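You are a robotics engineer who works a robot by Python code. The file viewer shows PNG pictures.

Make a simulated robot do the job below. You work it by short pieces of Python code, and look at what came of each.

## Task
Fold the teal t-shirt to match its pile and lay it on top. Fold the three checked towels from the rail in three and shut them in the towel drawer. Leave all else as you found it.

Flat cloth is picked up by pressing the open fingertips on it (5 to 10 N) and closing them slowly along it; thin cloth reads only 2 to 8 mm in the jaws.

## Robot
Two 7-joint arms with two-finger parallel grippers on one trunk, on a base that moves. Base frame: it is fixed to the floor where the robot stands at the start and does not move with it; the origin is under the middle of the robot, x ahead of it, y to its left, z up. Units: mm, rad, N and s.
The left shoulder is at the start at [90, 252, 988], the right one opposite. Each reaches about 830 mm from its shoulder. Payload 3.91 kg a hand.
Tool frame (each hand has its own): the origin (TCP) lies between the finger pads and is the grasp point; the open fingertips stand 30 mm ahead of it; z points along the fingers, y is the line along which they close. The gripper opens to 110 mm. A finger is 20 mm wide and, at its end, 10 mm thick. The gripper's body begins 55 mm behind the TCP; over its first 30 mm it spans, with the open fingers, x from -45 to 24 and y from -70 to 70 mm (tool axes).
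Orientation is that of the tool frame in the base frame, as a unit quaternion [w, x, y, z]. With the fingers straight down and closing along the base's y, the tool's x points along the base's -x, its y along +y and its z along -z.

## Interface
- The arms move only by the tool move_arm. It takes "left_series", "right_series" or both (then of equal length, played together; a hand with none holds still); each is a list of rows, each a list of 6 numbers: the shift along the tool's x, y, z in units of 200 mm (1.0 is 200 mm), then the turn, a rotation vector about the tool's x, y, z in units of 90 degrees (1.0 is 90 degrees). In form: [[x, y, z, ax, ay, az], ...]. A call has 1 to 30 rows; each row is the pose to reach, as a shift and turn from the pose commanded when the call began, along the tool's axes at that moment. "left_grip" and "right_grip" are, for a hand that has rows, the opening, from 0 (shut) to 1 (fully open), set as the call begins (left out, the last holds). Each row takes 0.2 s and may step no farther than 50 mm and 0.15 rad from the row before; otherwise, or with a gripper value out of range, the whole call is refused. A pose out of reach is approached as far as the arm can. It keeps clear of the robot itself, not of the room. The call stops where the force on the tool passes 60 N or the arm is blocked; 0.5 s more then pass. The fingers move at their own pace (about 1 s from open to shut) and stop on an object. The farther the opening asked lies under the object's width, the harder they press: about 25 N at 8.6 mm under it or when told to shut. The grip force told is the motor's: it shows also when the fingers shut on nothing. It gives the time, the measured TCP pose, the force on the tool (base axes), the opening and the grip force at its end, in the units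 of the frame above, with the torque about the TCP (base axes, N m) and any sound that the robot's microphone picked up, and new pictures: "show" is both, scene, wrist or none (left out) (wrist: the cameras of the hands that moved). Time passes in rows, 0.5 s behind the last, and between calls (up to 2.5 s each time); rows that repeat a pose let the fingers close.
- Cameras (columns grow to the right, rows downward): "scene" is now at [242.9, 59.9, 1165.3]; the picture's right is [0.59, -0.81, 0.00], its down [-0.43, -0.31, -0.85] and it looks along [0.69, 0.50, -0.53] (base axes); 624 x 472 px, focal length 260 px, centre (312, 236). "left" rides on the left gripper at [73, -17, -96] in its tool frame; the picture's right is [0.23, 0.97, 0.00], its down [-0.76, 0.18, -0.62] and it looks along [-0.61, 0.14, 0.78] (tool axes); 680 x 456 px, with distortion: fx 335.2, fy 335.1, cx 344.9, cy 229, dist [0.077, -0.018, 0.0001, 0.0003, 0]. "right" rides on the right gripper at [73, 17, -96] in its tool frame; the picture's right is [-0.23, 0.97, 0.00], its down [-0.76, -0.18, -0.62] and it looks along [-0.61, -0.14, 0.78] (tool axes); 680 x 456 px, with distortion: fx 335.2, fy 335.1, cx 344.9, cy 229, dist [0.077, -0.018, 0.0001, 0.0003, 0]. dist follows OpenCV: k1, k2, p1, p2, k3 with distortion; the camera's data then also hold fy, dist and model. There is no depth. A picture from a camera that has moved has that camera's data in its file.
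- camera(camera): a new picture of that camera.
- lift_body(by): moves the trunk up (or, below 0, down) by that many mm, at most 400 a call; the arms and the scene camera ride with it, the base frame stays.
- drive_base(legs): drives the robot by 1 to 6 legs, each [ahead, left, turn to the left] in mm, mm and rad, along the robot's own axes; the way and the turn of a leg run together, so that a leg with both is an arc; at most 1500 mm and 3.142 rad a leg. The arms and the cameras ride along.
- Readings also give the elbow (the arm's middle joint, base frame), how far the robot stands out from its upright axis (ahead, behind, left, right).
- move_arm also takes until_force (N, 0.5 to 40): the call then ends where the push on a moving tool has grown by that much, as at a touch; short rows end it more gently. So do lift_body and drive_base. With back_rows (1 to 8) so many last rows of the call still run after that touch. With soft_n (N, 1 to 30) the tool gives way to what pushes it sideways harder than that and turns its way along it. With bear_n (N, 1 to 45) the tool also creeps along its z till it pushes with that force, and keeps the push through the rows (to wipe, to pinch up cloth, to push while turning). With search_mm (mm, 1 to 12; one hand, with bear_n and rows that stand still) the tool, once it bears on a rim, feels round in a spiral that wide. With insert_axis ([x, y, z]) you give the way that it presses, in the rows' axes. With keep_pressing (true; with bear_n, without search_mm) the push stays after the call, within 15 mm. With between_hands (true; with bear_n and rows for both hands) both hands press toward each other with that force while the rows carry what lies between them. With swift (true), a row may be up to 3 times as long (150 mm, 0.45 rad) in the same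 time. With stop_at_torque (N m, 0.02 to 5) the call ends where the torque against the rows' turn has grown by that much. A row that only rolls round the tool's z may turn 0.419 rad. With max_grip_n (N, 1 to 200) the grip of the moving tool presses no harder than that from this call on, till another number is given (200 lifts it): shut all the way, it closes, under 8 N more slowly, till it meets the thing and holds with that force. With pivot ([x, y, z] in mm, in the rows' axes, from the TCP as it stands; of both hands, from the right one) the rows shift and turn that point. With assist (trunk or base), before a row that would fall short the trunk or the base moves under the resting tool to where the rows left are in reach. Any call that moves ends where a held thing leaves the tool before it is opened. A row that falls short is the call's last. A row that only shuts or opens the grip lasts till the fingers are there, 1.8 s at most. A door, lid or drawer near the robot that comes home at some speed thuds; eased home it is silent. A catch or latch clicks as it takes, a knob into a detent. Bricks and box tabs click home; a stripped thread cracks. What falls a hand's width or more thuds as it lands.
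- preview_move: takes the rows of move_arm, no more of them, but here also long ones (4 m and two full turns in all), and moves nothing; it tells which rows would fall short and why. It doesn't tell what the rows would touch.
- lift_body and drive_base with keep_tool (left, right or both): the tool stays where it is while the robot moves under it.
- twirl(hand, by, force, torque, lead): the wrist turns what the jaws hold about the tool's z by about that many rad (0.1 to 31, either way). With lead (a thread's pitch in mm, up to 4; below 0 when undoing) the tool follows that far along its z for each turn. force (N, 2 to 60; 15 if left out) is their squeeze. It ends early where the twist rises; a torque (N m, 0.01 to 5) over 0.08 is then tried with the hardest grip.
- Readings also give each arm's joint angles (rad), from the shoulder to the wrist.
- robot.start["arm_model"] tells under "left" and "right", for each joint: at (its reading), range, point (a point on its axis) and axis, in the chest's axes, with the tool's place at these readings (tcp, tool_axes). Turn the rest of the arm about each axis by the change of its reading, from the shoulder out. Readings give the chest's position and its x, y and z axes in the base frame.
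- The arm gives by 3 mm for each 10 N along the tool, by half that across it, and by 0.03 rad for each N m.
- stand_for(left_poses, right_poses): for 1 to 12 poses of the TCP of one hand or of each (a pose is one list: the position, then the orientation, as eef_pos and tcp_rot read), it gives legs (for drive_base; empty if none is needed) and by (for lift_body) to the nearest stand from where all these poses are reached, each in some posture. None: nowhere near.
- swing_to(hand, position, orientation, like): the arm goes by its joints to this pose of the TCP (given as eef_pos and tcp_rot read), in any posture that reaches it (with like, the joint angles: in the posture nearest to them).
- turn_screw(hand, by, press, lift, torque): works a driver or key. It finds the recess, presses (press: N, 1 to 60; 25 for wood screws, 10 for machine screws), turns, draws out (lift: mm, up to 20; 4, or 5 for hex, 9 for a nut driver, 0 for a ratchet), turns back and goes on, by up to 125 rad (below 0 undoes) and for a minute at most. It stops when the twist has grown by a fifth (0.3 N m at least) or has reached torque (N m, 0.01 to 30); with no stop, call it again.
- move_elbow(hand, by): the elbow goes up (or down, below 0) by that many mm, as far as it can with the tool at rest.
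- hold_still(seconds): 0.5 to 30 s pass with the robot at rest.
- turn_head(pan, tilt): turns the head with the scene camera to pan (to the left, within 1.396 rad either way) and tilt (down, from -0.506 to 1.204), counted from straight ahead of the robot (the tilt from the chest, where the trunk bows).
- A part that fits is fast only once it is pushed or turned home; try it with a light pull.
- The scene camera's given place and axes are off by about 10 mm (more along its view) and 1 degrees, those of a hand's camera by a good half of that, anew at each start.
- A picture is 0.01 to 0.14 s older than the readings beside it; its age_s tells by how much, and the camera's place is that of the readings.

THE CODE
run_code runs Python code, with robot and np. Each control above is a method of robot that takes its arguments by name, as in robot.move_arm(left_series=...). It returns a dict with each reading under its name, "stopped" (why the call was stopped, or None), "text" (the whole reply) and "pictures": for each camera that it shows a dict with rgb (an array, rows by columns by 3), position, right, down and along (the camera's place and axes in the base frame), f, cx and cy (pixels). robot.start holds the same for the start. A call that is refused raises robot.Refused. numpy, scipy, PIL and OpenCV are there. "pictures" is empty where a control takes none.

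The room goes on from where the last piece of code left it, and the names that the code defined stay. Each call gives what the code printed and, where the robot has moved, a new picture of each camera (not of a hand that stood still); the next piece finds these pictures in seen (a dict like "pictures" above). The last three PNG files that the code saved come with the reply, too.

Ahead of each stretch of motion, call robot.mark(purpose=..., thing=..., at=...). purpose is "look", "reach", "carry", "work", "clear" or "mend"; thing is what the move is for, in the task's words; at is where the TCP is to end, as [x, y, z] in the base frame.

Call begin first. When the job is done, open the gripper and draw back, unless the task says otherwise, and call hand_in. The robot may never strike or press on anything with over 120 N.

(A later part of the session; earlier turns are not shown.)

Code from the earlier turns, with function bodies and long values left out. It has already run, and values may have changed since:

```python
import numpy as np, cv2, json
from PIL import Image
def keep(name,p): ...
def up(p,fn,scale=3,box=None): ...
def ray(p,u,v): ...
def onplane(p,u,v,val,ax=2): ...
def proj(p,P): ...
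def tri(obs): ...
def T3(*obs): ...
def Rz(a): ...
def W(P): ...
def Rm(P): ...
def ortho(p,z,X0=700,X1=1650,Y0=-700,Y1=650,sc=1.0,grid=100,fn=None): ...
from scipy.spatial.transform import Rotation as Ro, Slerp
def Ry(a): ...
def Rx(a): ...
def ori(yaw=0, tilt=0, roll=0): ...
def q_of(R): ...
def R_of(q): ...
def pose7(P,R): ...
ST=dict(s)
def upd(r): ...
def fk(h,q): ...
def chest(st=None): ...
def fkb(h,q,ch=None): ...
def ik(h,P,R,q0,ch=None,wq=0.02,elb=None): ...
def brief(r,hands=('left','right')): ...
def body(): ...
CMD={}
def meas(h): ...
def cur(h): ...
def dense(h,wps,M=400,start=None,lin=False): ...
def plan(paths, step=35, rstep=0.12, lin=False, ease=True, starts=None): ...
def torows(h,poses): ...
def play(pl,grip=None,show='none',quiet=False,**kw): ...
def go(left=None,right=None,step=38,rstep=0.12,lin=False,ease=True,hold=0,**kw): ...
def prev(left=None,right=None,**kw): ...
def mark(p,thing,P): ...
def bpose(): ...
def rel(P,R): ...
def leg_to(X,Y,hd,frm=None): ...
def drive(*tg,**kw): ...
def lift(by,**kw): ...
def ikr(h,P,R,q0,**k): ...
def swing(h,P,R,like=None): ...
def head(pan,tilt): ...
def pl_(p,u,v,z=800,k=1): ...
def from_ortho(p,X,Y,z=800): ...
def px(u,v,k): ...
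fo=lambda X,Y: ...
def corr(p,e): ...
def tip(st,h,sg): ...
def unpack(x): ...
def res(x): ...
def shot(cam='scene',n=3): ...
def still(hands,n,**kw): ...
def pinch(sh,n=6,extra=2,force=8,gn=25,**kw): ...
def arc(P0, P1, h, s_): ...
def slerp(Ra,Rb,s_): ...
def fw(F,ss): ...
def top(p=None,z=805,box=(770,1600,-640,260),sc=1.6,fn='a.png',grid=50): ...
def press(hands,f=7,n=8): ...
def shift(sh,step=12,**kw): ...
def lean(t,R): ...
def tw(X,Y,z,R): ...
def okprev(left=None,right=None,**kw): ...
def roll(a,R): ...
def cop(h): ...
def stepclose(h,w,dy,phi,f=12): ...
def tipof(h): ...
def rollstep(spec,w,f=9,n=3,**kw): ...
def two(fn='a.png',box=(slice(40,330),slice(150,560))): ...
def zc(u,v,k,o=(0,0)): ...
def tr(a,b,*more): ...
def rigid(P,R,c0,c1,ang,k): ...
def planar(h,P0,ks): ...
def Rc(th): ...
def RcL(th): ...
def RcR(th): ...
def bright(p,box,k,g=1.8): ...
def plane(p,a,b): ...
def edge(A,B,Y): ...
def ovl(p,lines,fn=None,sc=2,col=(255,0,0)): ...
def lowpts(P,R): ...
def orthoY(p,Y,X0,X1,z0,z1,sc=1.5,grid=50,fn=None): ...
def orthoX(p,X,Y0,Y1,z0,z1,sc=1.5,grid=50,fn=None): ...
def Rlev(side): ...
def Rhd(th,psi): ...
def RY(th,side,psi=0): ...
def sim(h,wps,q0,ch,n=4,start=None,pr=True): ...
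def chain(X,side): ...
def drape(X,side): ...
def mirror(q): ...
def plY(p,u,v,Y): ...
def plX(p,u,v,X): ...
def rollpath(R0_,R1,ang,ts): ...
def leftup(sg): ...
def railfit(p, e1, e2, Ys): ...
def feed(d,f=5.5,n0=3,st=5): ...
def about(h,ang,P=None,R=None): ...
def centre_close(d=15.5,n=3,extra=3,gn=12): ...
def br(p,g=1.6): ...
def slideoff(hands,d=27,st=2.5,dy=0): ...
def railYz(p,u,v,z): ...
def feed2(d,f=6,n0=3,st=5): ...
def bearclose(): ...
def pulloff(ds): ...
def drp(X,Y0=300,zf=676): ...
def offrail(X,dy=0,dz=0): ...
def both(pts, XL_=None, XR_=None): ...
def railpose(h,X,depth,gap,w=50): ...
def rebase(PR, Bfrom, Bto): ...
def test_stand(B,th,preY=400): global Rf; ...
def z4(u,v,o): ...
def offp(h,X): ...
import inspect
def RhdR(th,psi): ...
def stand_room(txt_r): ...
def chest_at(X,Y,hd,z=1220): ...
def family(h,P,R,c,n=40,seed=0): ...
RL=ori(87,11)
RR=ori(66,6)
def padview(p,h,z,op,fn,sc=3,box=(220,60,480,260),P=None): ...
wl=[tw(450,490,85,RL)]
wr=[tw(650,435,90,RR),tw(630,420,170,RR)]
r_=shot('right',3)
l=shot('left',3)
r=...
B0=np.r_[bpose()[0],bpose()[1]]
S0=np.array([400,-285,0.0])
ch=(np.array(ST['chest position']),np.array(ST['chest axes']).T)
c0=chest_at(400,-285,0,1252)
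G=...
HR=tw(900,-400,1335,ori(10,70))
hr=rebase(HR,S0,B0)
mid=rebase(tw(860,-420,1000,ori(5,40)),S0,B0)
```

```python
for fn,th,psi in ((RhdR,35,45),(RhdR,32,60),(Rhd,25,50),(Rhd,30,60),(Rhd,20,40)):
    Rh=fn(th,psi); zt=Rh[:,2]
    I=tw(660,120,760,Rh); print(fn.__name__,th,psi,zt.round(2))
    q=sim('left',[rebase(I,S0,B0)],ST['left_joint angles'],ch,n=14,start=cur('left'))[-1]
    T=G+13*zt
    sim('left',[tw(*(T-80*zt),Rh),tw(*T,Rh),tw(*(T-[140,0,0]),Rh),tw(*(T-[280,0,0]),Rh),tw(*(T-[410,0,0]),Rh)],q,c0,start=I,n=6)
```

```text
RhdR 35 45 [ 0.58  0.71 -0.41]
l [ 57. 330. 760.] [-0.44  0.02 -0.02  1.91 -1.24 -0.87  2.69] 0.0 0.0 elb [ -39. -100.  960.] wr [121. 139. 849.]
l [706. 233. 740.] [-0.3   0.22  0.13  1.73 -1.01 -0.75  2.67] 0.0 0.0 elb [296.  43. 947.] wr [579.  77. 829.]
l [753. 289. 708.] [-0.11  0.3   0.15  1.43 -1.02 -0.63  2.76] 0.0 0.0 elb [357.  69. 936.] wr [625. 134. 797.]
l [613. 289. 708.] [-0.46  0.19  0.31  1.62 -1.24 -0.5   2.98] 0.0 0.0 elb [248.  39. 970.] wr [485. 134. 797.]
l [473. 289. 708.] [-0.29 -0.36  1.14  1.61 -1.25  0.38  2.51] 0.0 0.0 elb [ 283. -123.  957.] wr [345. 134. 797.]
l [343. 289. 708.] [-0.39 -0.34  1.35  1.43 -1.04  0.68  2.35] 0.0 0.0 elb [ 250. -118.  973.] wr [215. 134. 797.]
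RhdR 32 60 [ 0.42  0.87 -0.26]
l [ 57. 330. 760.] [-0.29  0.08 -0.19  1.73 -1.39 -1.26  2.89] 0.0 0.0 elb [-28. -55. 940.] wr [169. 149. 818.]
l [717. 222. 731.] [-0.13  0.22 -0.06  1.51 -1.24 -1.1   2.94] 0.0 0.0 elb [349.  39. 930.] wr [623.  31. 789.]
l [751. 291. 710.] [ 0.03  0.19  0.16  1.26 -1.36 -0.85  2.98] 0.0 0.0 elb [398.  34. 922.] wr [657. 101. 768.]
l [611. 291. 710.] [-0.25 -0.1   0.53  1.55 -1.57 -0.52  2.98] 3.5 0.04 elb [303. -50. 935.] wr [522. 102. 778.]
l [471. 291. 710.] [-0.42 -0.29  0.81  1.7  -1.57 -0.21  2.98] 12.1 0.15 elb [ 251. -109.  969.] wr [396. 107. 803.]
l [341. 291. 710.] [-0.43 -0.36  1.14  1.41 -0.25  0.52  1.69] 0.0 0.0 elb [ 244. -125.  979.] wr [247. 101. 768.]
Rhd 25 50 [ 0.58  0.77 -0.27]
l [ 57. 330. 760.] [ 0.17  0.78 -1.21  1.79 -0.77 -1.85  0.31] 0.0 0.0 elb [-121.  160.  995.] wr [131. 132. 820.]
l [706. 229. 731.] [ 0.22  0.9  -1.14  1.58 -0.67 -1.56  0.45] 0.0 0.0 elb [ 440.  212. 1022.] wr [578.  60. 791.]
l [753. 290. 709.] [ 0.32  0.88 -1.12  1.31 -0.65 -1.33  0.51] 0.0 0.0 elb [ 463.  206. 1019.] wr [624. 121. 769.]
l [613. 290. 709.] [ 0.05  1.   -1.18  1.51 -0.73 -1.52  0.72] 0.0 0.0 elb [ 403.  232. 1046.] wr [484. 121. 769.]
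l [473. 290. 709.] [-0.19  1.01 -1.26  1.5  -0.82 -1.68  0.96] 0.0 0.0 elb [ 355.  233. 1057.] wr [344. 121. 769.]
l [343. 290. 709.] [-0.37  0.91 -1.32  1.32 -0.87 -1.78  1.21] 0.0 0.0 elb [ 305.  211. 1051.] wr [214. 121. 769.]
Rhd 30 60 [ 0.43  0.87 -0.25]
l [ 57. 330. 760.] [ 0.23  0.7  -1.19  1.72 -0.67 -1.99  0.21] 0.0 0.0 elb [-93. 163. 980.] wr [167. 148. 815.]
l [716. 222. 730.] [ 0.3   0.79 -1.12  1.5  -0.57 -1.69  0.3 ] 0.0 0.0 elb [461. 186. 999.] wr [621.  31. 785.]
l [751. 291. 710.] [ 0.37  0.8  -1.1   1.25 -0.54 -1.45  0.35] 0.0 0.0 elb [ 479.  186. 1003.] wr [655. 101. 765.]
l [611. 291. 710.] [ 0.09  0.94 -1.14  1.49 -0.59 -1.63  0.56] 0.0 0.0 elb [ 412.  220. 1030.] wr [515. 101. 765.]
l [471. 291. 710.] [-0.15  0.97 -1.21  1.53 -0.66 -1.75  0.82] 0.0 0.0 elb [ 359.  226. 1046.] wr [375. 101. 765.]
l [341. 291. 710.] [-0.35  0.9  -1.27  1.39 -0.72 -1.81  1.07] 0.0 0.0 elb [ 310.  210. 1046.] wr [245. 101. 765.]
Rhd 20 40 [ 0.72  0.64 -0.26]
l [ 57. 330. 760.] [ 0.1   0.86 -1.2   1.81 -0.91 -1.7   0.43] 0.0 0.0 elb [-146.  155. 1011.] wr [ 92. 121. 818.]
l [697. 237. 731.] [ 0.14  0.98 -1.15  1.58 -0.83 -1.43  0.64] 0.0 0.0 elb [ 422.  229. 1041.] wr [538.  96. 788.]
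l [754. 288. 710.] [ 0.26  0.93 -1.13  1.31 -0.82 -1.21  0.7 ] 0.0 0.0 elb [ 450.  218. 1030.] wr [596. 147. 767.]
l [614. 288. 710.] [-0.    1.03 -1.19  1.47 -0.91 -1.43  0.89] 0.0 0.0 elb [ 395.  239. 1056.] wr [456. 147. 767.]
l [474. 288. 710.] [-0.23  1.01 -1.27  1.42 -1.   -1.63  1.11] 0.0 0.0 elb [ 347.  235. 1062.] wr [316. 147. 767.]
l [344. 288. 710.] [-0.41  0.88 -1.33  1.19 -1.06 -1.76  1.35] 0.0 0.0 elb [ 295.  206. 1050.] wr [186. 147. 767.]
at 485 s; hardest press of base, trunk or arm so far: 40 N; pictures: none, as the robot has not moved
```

```python
Rh=Rhd(20,35); zt=Rh[:,2]
I=tw(660,130,760,Rh); il=rebase(I,S0,B0)
HR=tw(925,-440,1335,ori(12,80)); hr=rebase(HR,S0,B0)
mid=rebase(tw(880,-440,980,ori(6,42)),S0,B0)
sim('right',[mid,hr],ST['right_joint angles'],ch,n=10,start=cur('right'))
Sl=Slerp([0,1],Ro.from_matrix([cur('left')[1],il[1]]))
ml=tw(250,310,660,Sl(0.5).as_matrix())
print(hr[0],il[0])
okprev(left=[ml,il],right=[mid,hr],step=34)
mark('mend','green checked towel',hr[0])
r=go(left=[ml,il],right=[mid,hr],step=34)
if not r['stopped']:
    mark('carry','green checked towel',HR[0])
    drive(tuple(S0))
    r=head(0.35,0.7)
print(tipof('left'),tipof('right'))
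s=shot('scene'); l=shot('left'); up(s,'a.png',2); up(br(l,1.2),'b.png',1.5)
```

```text
r [648. 218. 980.] [ 0.42  0.04 -0.3   2.18 -0.04 -1.69  0.2 ] 0.0 0.0 elb [ 543. -139.  935.] wr [ 583.   86. 1143.]
r [ 672.  256. 1335.] [ 1.07 -0.03 -0.17  2.25  0.1  -1.74  0.11] 0.0 0.0 elb [ 617.   13. 1067.] wr [ 597.   53. 1373.]
[ 661.91772527  228.11876091 1340.20944533] [ 50.81654134 306.51197206 768.40499499]
t 493.8 stopped: None
  left room [ 52.7 309.3 771.2] F [-0.6 -0.4  0.3] w 32.3 g 0.0 q [ 0.09  0.93 -1.21  1.84 -0.93 -1.61  0.47] elb [-161.  162. 1029.]
  right room [ 661.7  228.9 1342.4] F [0.8 1.  1.4] w 1.4 g 25.2 q [ 1.08 -0.04 -0.17  2.25  0.09 -1.75  0.11] elb [ 617.   15. 1070.]
  ! left joints allow a turn about the tool's z of: [4.014, -2.618]
  ! right joints allow a turn about the tool's z of: [0.698, -5.061]
  ! hardest press of base, trunk or arm so far: 40 N
  ! stops so far: 2
t 497.0 stopped: None
  left room [642.3 115.6 771. ] F [-0.8  0.1  0. ] w 32.3 g 0.0 q [ 0.08  0.93 -1.21  1.84 -0.93 -1.61  0.47] elb [ 404.  218. 1029.]
  right room [ 897.5 -443.6 1342.6] F [ 1.1 -0.3  1.2] w 1.4 g 25.2 q [ 1.08 -0.04 -0.17  2.25  0.09 -1.75  0.11] elb [ 693. -519. 1070.]
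  ! hardest press of base, trunk or arm so far: 40 N
  ! stops so far: 2
base room [ 404. -285.    0.] -0.001 chest [ 393. -283. 1254.] pitch 9.7 out [530.0, 280.0, 580.0, 310.0] [-504.0, 11.0] [0.0, -0.25]
[665.85682981 132.09618401 762.79317189] [ 926.70986593 -438.38553078 1337.22722438]
at 500 s; hardest press of base, trunk or arm so far: 40 N; pictures: scene, right, left, a.png, b.png
```

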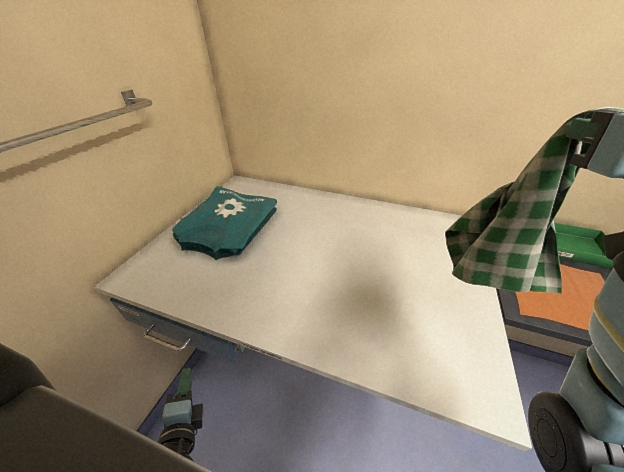

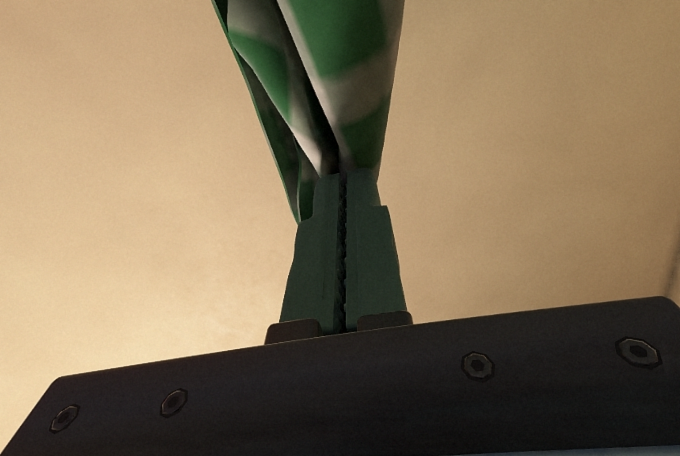

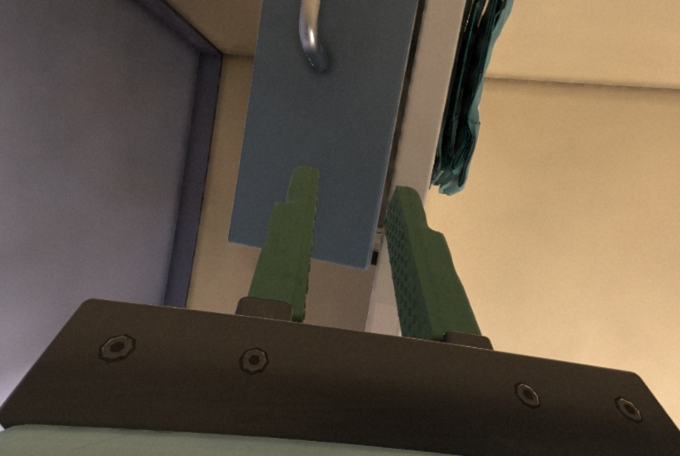

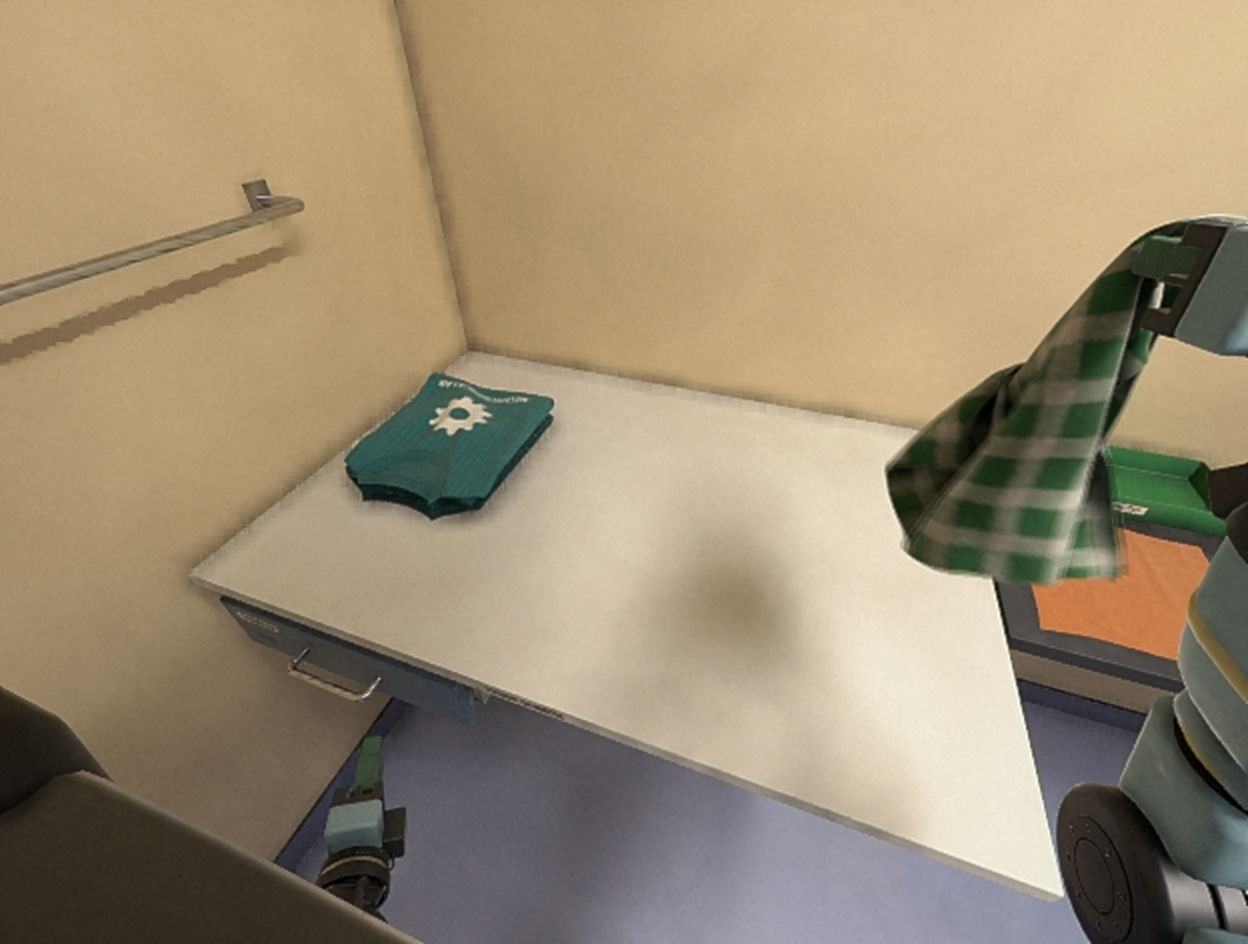

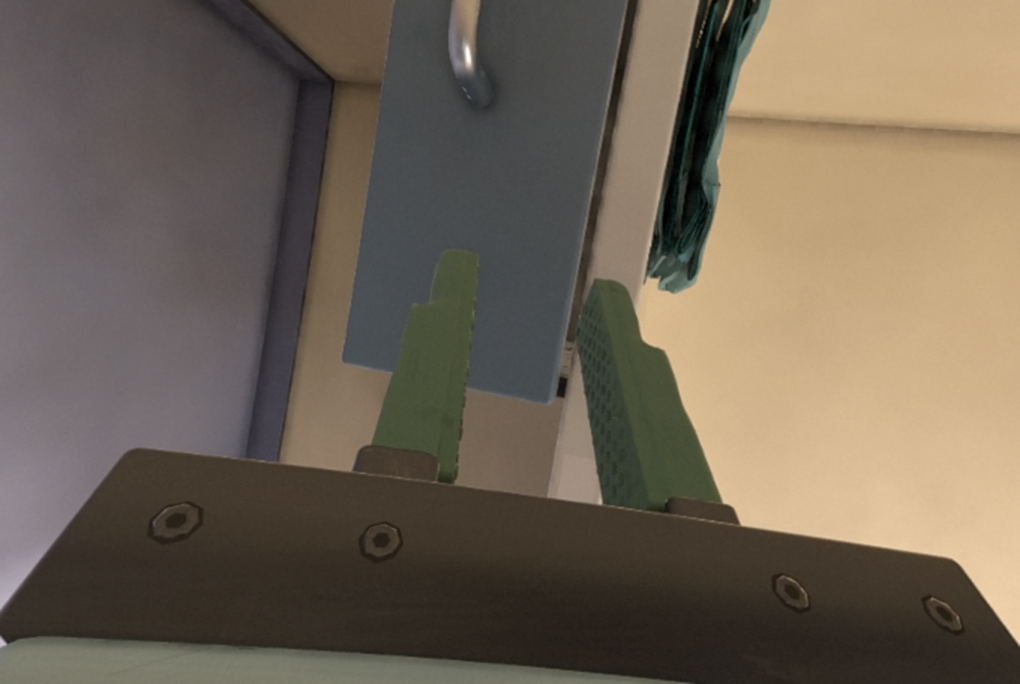

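```python
print('post',tr((s,189,340.3),(l,322,64)))
print('bar',pl_(s,178,348,713),pl_(s,147,337,713), plX(l,310,15,745), plX(l,322,64,777))
up(s,'a.png',8,(130,310,210,370))
Image.fromarray(orthoX(l,745,50,400,640,820,3,20)).save('b.png') if 'orthoX' in globals() else None
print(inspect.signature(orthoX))
```

```text
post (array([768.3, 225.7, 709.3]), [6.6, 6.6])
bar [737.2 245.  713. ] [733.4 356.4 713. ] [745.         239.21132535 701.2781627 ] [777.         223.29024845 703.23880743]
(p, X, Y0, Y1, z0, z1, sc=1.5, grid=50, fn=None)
at 500 s; hardest press of base, trunk or arm so far: 40 N; pictures: a.png, b.png
```

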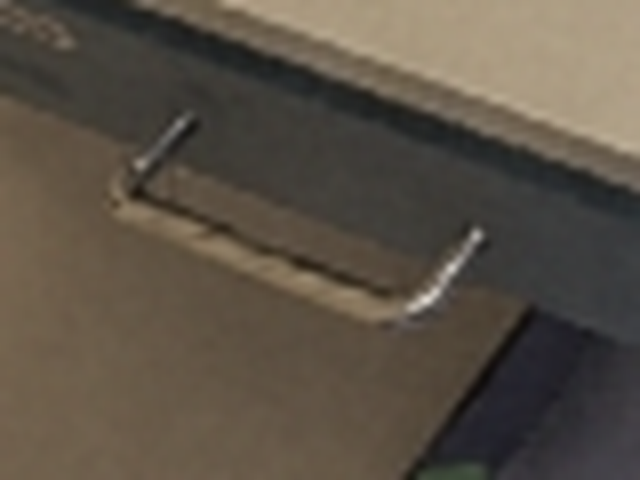

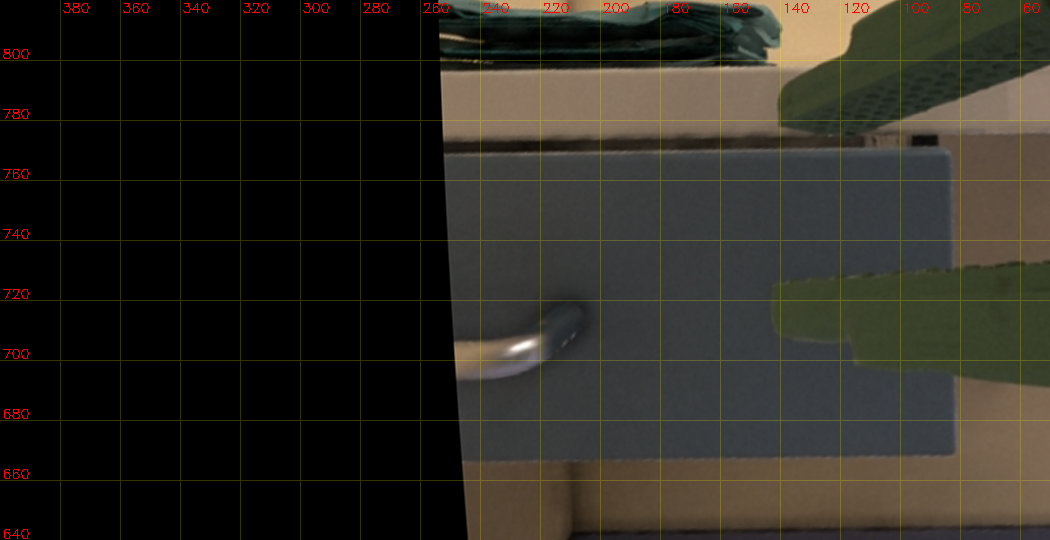

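```python
G=np.array([741,282,708.])
wl=[tw(680,215,735,Rh),tw(*(G-35*zt),Rh)]
okprev(left=wl+[tw(*(G+15*zt),Rh),tw(350,290,705,Rh)])
mark('reach','towel drawer',tw(*(G+14*zt),Rh)[0])
r=go(left=wl,grip=34,step=30)
l2=shot('left'); s2=shot('scene')
up(br(l2,1.3),'b.png',1.8); up(s2,'a.png',2)
```

```text
t 503.4 stopped: None
  left room [689.9 245.7 726.2] F [-0.7  0.2  0. ] w 32.3 g 0.1 q [ 0.15  0.99 -1.13  1.46 -0.89 -1.25  0.73] elb [ 422.  232. 1046.]
  ! left joints allow a turn about the tool's z of: [4.014, -2.443]
  ! hardest press of base, trunk or arm so far: 40 N
  ! stops so far: 2
at 504 s; hardest press of base, trunk or arm so far: 40 N; pictures: scene, left, b.png, a.png
```

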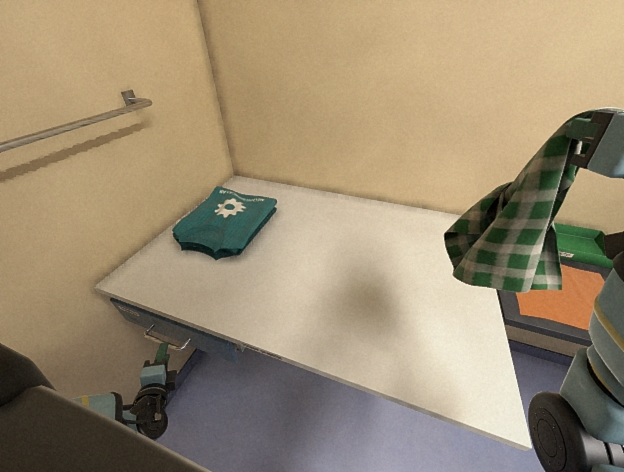

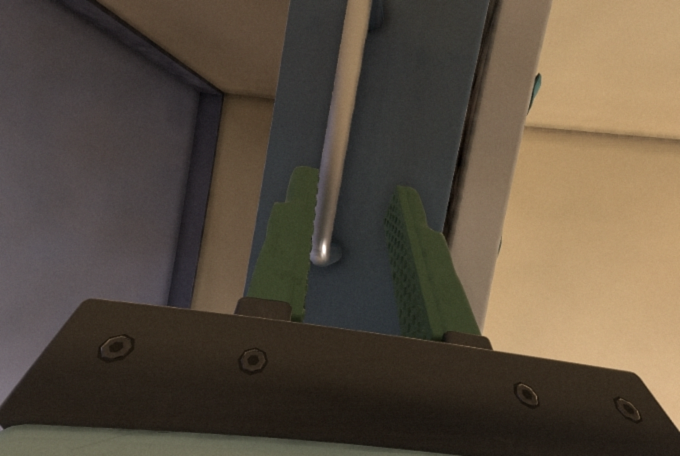

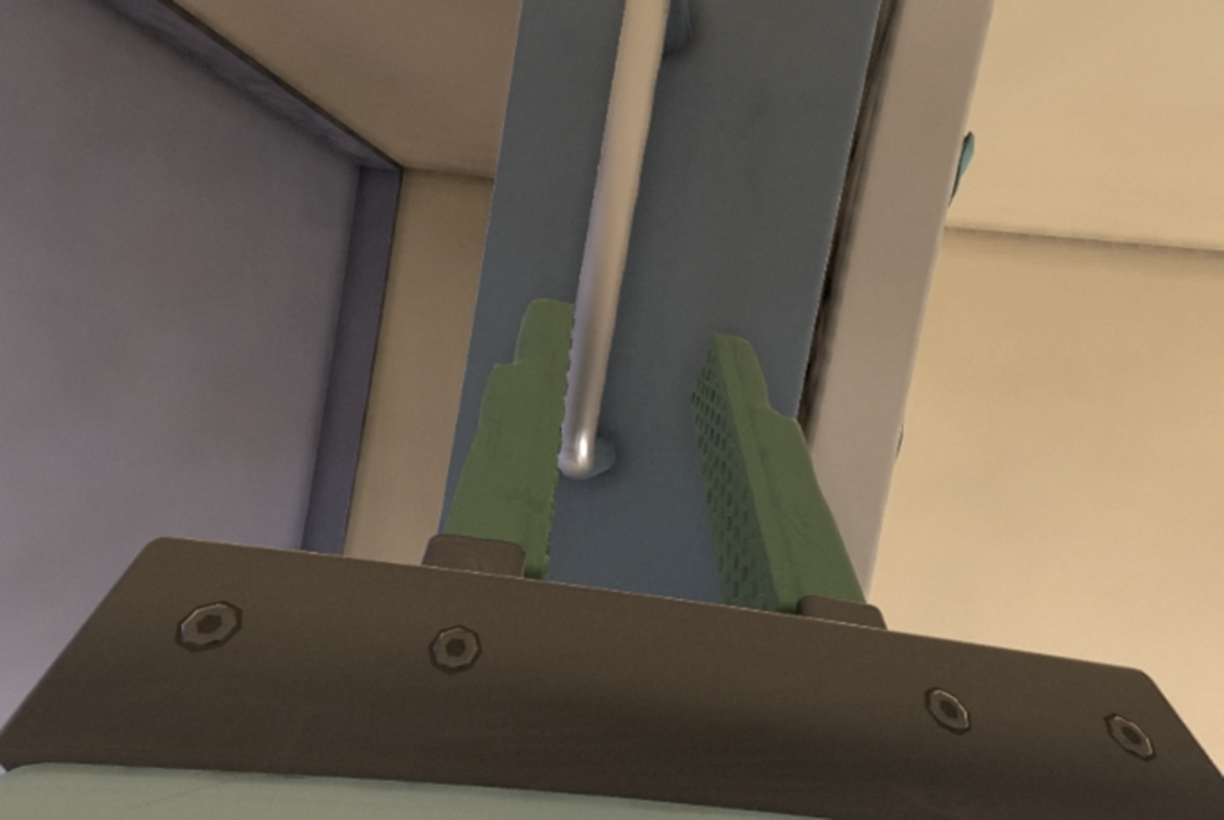

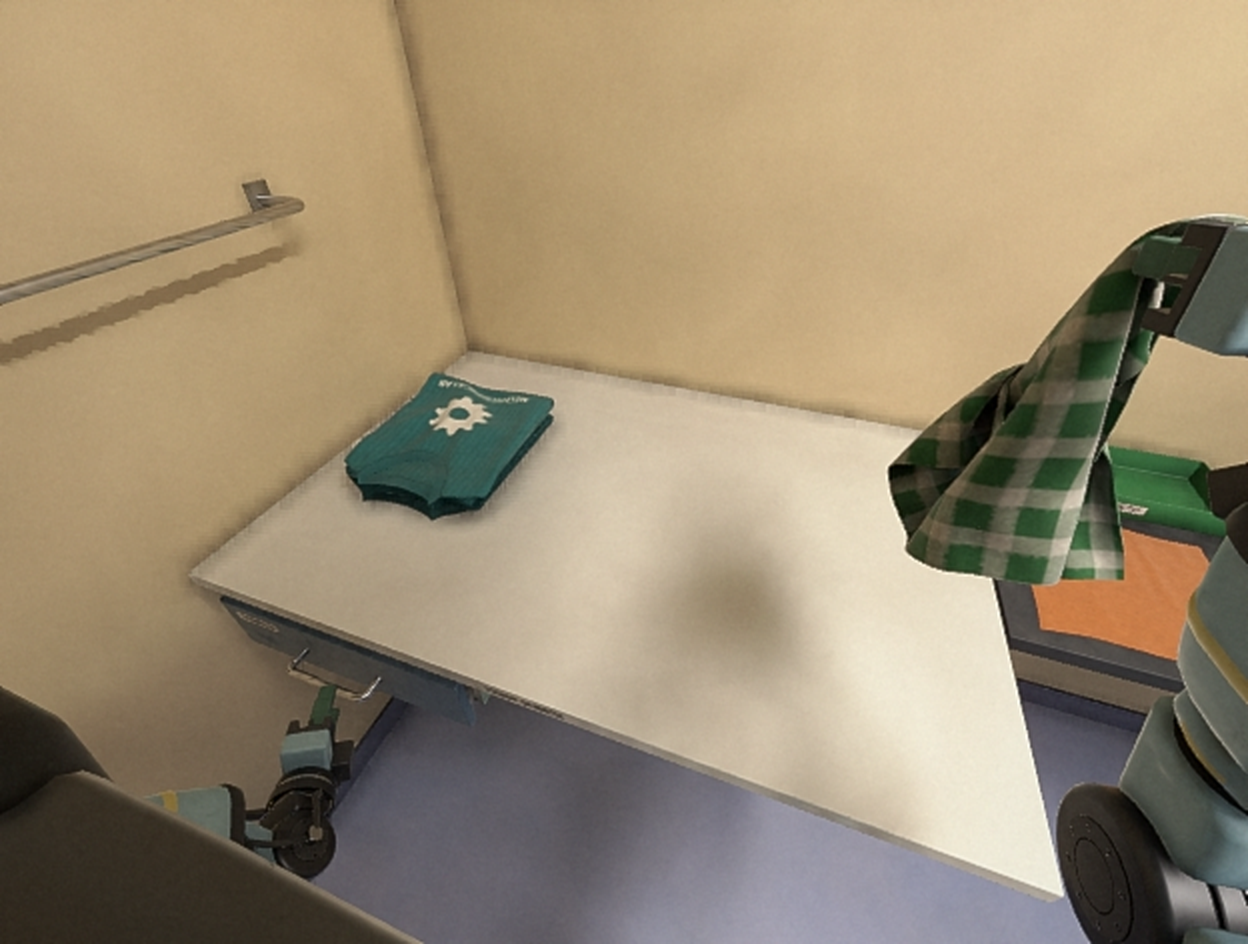

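```python
print('post',tr((l,322,64),(l2,331,254)))
print('bend',tr((l,310,40),(l2,322,254)))
for X in (738,742,746,750): print(X,plX(l2,331,175,X),plX(l2,346,80,X), plX(l,310,10,X))
print(pl_(s2,162,344.5,708), pl_(s2,165,343.5,720), tipof('left'))
```

```text
post (array([774.1, 222. , 703.9]), [0.4, 0.4])
bend (array([745.9, 224.4, 704.6]), [0.8, 0.8])
738 [738.         265.63379523 704.50052461] [738.         312.10737281 703.2110486 ] [738.         238.25599536 703.76390267]
742 [742.         266.05336202 703.36590243] [742.         313.66590535 702.04482418] [742.         240.53360281 702.02601907]
746 [746.         266.47292881 702.23128025] [746.         315.2244379  700.87859976] [746.         242.81121026 700.28813547]
750 [750.         266.8924956  701.09665807] [750.         316.78297044 699.71237535] [750.         245.08881771 698.55025187]
[731.5 300.3 708. ] [733.4 285.4 720. ] [712.87207627 262.99800067 717.75544767]
at 504 s; hardest press of base, trunk or arm so far: 40 N; pictures: none, as the robot has not moved
```

```python
G=np.array([745,282,703.]); T=G+14*zt
mark('reach','towel drawer',tw(*T,Rh)[0])
r=go(left=[tw(*T,Rh)],step=18,quiet=True)
r=still(('left',),2,grip=0); 
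if 4<ST['left_width']<16 and not r['stopped']:
    d=[3,9,18,31,48,69,94,122,151,181,211,241,270,297,322,344,363,379,391,399,404,406]
    pl={'left':[tw(*(T-[x,0,0]),Rh) for x in d]}
    mark('work','towel drawer',pl['left'][-1][0])
    r=play(pl,soft_n=8)
s=shot('scene'); l=shot('left'); up(s,'a.png',2); up(br(l,1.2),'b.png',1.5); print(tipof('left'))
```

```text
t 505.8 stopped: None
  left room [729.6 273.3 702.2] F [ -3.5   1.3 -12.8] w 11.9 g 25.2 q [ 0.26  0.92 -1.15  1.24 -0.9  -1.1   0.79] elb [ 445.  216. 1029.]
  ! left joints allow a turn about the tool's z of: [4.014, -2.269]
  ! hardest press of base, trunk or arm so far: 40 N
  ! stops so far: 2
t 510.8 stopped: None
  left room [333.6 275.1 706.9] F [ 2.7  3.6 -2.5] w 11.9 g 25.4 q [-0.44  0.86 -1.25  1.09 -1.21 -1.66  1.4 ] elb [ 285.  202. 1049.]
  ! left joints allow a turn about the tool's z of: [4.538, -1.571]
  ! hardest press of base, trunk or arm so far: 40 N
  ! stops so far: 2
[357.19363214 291.64219711 698.60399025]
at 511 s; hardest press of base, trunk or arm so far: 40 N; pictures: scene, left, a.png, b.png
```

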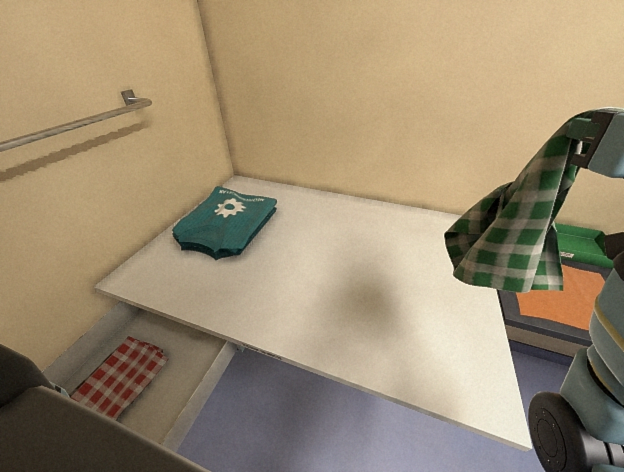

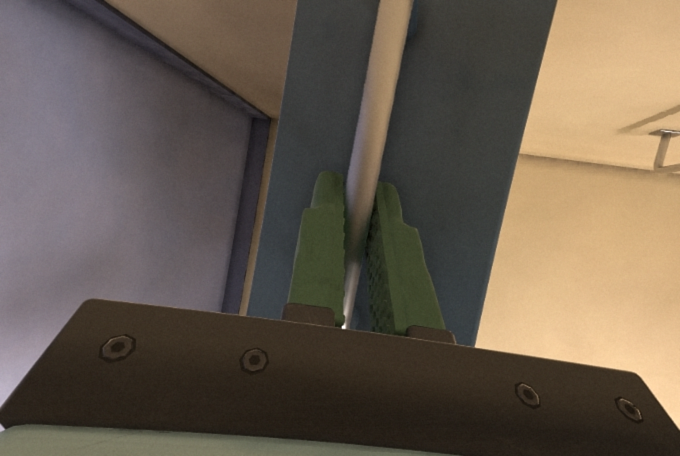

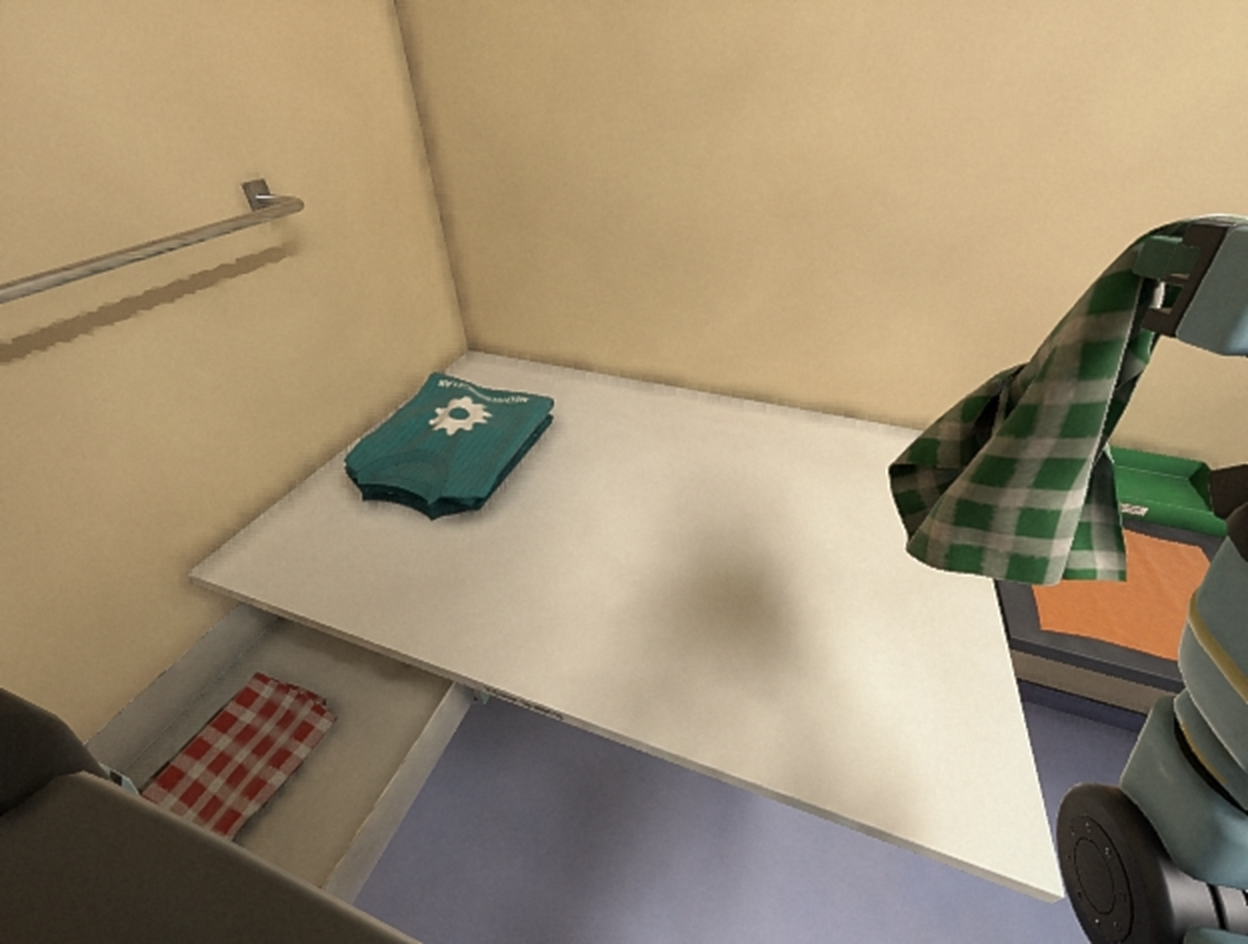

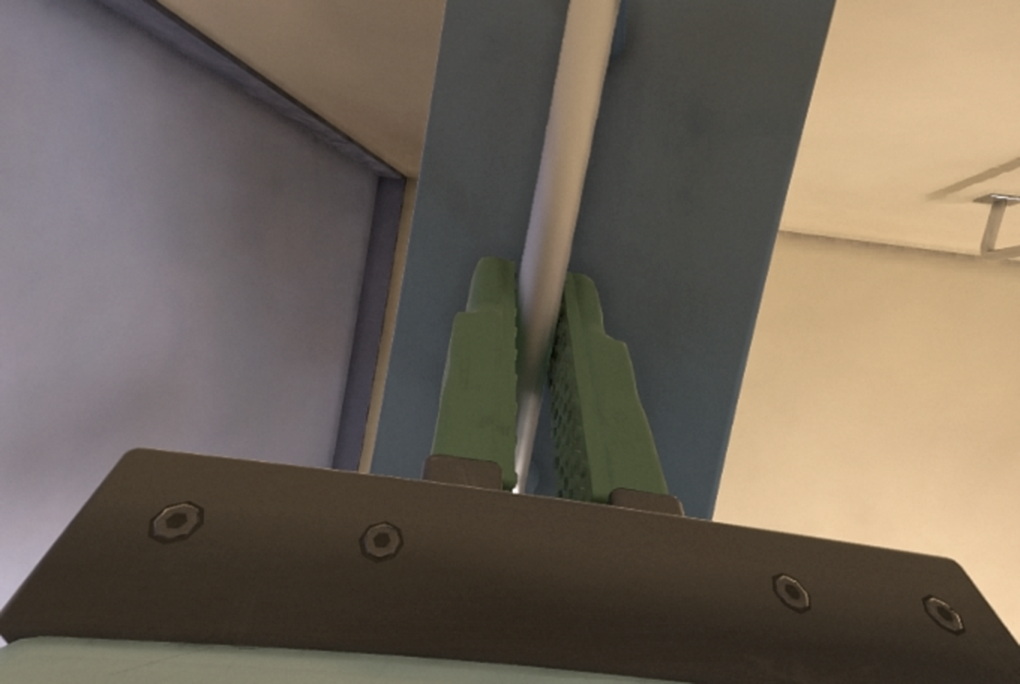

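```python
mark('look','green checked towel',cur('right')[0])
r=head(-0.2,0.65)
s=shot('scene',8); up(br(s,1.3),'a.png',4,(250,60,500,360)); print(Rm(s['position']))
r_=shot('right',3); up(br(r_,1.6),'c.png',1.4)
```

```text
[ 532.42886437 -302.7333722  1446.45027472]
at 512 s; hardest press of base, trunk or arm so far: 40 N; pictures: scene, a.png, c.png
```

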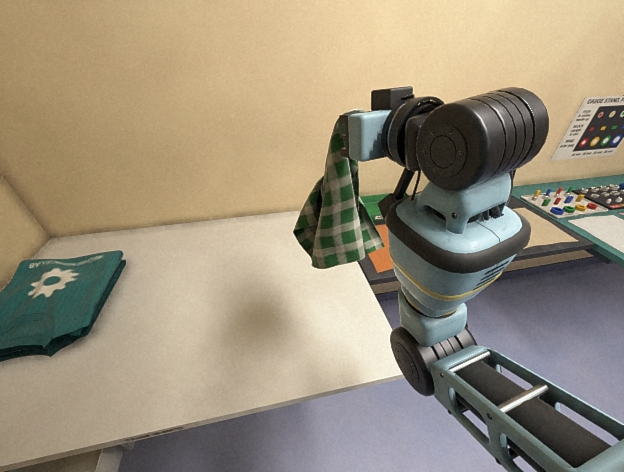

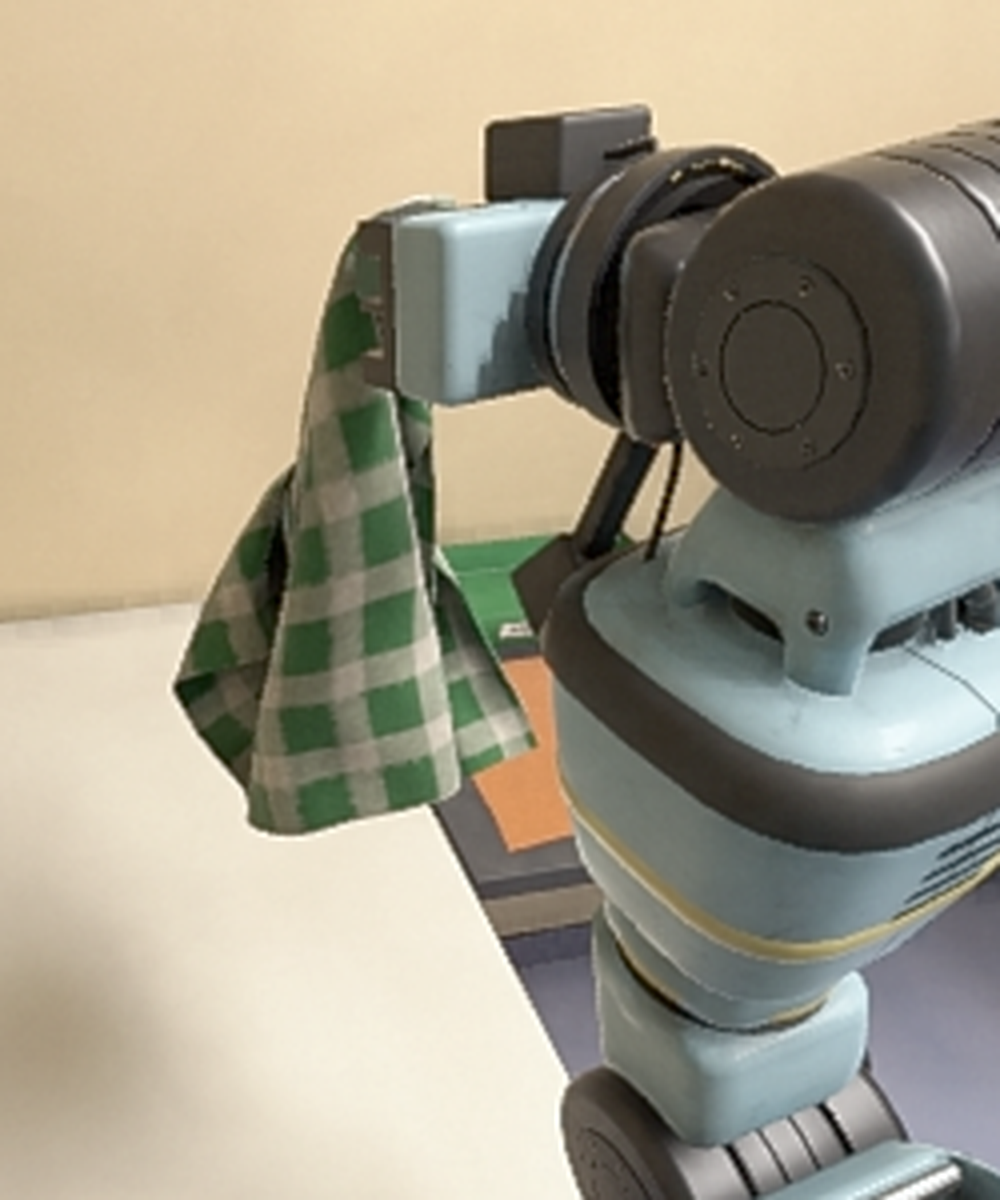

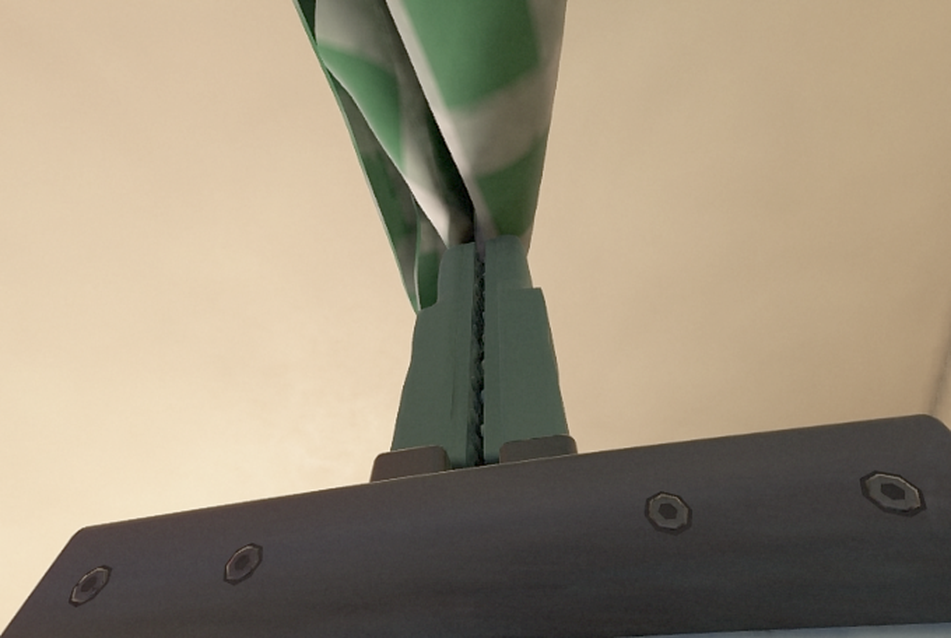

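```python
def onsphere(p,u,v,C,rad):
    o,d=ray(p,u,v)[:2] if isinstance(ray(p,u,v),tuple) else (p['position'],ray(p,u,v))
    o=Rm(o); d=Rm(d); d=d/np.linalg.norm(d); b=(C-o)@d; h=rad**2-(np.linalg.norm(C-o)**2-b*b)
    return [(o+d*(b+sg*np.sqrt(max(h,0)))).round() for sg in(-1,1)],round(float(h))
N=tipof('right')+[0,0,8]
for nm,(u,v),rad in (('C1?',(383.7,245.5),250),('front fold',(364.5,258.7),250),('left bend',(313,266),265),('left tip',(293.7,231.5),300),('left tip',(293.7,231.5),380)):
    print(nm,rad,onsphere(s,u,v,N,rad))
print(proj(s,W(np.array([N-[0,0,z] for z in(0,100,200,300,400,480)]))).round())
```

```text
C1? 250 ([array([ 683., -394., 1310.]), array([ 902., -527., 1113.])], 26065)
front fold 250 ([array([ 689., -382., 1293.]), array([ 883., -480., 1103.])], 20851)
left bend 265 ([array([ 688., -336., 1295.]), array([ 899., -380., 1088.])], 22303)
left tip 300 ([array([ 653., -317., 1358.]), array([1037., -362., 1077.])], 57295)
left tip 380 ([array([ 577., -308., 1414.]), array([1113., -371., 1021.])], 111695)
[[346. 123.]
 [342. 184.]
 [339. 231.]
 [336. 268.]
 [334. 297.]
 [332. 317.]]
at 512 s; hardest press of base, trunk or arm so far: 40 N; pictures: none, as the robot has not moved
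```

```python
CMD['left']=(meas('left')[0],Rh); T=tipof('left')
Rv=Rz(np.radians(-28))@Ry(np.radians(8))@Rlev('L')
wl=[tw(*(T-50*zt),Rh),tw(335,250,800,Rh),tw(480,215,900,Rhd(22,25)),tw(690,50,990,Rhd(15,-5)),tw(800,-135,1040,Rv)]
ch=(np.array(ST['chest position']),np.array(ST['chest axes']).T)
sim('left',wl,ST['left_joint angles'],ch,start=cur('left'))
okprev(left=wl)
mark('clear','towel drawer',wl[1][0])
r=still(('left',),1,grip=40,quiet=True)
mark('reach','green checked towel',wl[-1][0])
r=go(left=wl,step=36)
l=shot('left',5); s=shot('scene',5); up(br(l,1.4),'a.png',2); up(br(s,1.2),'b.png',2)
```

```text
l [319. 263. 713.] [-0.51  0.83 -1.26  1.15 -1.2  -1.76  1.35] 0.0 0.0 elb [ 268.  195. 1053.] wr [149. 137. 774.]
l [335. 250. 800.] [-0.62  1.08 -1.27  1.61 -1.21 -1.92  1.18] 0.0 0.0 elb [ 291.  248. 1115.] wr [166. 124. 862.]
l [480. 215. 900.] [-0.56  1.51 -1.24  2.23 -1.25 -1.85  0.91] 0.0 0.0 elb [ 390.  299. 1209.] wr [295. 122. 975.]
l [690.  50. 990.] [ 1.21  1.61 -2.31  2.49 -1.25 -1.14  0.64] 14.4 0.06 elb [ 411.  302. 1229.] wr [ 480.   82. 1024.]
l [ 800. -135. 1040.] [ 1.67  1.01 -2.33  2.48 -0.76 -1.14  0.41] 0.0 0.0 elb [ 606.  239. 1216.] wr [ 608.  -33. 1071.]
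Traceback (most recent call last):
  File "code205", line 6, in <module>
    okprev(left=wl)
    ~~~~~~^^^^^^^^^
  File "code30", line 10, in okprev
    if 'every row is in reach' not in t: raise Exception(t)
                                         ^^^^^^^^^^^^^^^^^^
Exception: left hand would fall short: row 16, 17, 18, 19, 20, 21, 22, 23, 24, 25, 26 (row 16: joint 4 at its end (1 is at the shoulder); short by 11.0 mm and 0.017 rad; another posture of the arm reaches the last pose; with assist the robot looks for a place from which the rows are in reach)
at 512 s; hardest press of base, trunk or arm so far: 40 N; pictures: scene
```

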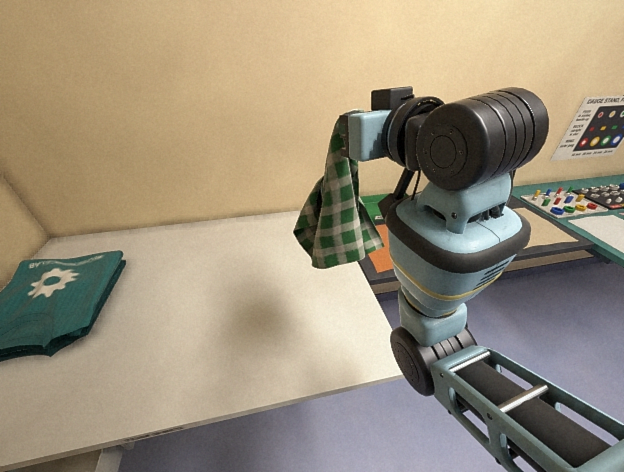

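```python
Rv=ori(-38,55)
S=Slerp([0,1],Ro.from_matrix([Rh,Rv]))
wl=[tw(*(T-50*zt),Rh),tw(345,262,795,Rh),tw(520,235,850,S(0.2).as_matrix()),tw(740,80,920,S(0.6).as_matrix()),tw(840,-165,1020,Rv)]
sim('left',wl,ST['left_joint angles'],ch,start=cur('left'))
okprev(left=wl)
mark('clear','towel drawer',wl[1][0])
r=still(('left',),1,grip=40,quiet=True)
mark('reach','green checked towel',wl[-1][0])
r=go(left=wl,step=36)
l=shot('left',5); s=shot('scene',5); up(br(l,1.4),'a.png',2); up(br(s,1.2),'b.png',2)
```

```text
l [319. 263. 713.] [-0.51  0.83 -1.26  1.15 -1.2  -1.76  1.35] 0.0 0.0 elb [ 268.  195. 1053.] wr [149. 137. 774.]
l [345. 262. 795.] [-0.6   1.09 -1.26  1.6  -1.2  -1.89  1.2 ] 0.0 0.0 elb [ 297.  251. 1116.] wr [176. 136. 857.]
l [520. 235. 850.] [-0.46  1.55 -1.15  2.18 -1.04 -1.57  1.16] 0.0 0.0 elb [ 403.  300. 1214.] wr [349. 143. 954.]
l [740.  80. 920.] [-0.07  1.61 -0.61  2.46 -0.15 -0.85  0.87] 0.0 0.0 elb [ 437.  302. 1240.] wr [ 578.   87. 1069.]
l [ 840. -165. 1020.] [ 0.65  0.81 -0.72  2.35  0.6  -1.09  0.47] 0.0 0.0 elb [ 547.  195. 1044.] wr [ 698.  -54. 1146.]
t 519.4 stopped: None
  left room [ 817.2 -156.7 1030.7] F [-0.6  0.4 -0.3] w 39.8 g 0.0 q [ 0.56  0.7  -0.61  2.35  0.59 -1.18  0.36] elb [ 536.  169. 1012.]
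  ! left joints allow a turn about the tool's z of: [4.887, -2.443]
  ! hardest press of base, trunk or arm so far: 40 N
  ! stops so far: 2
at 520 s; hardest press of base, trunk or arm so far: 40 N; pictures: scene, left, a.png, b.png
```

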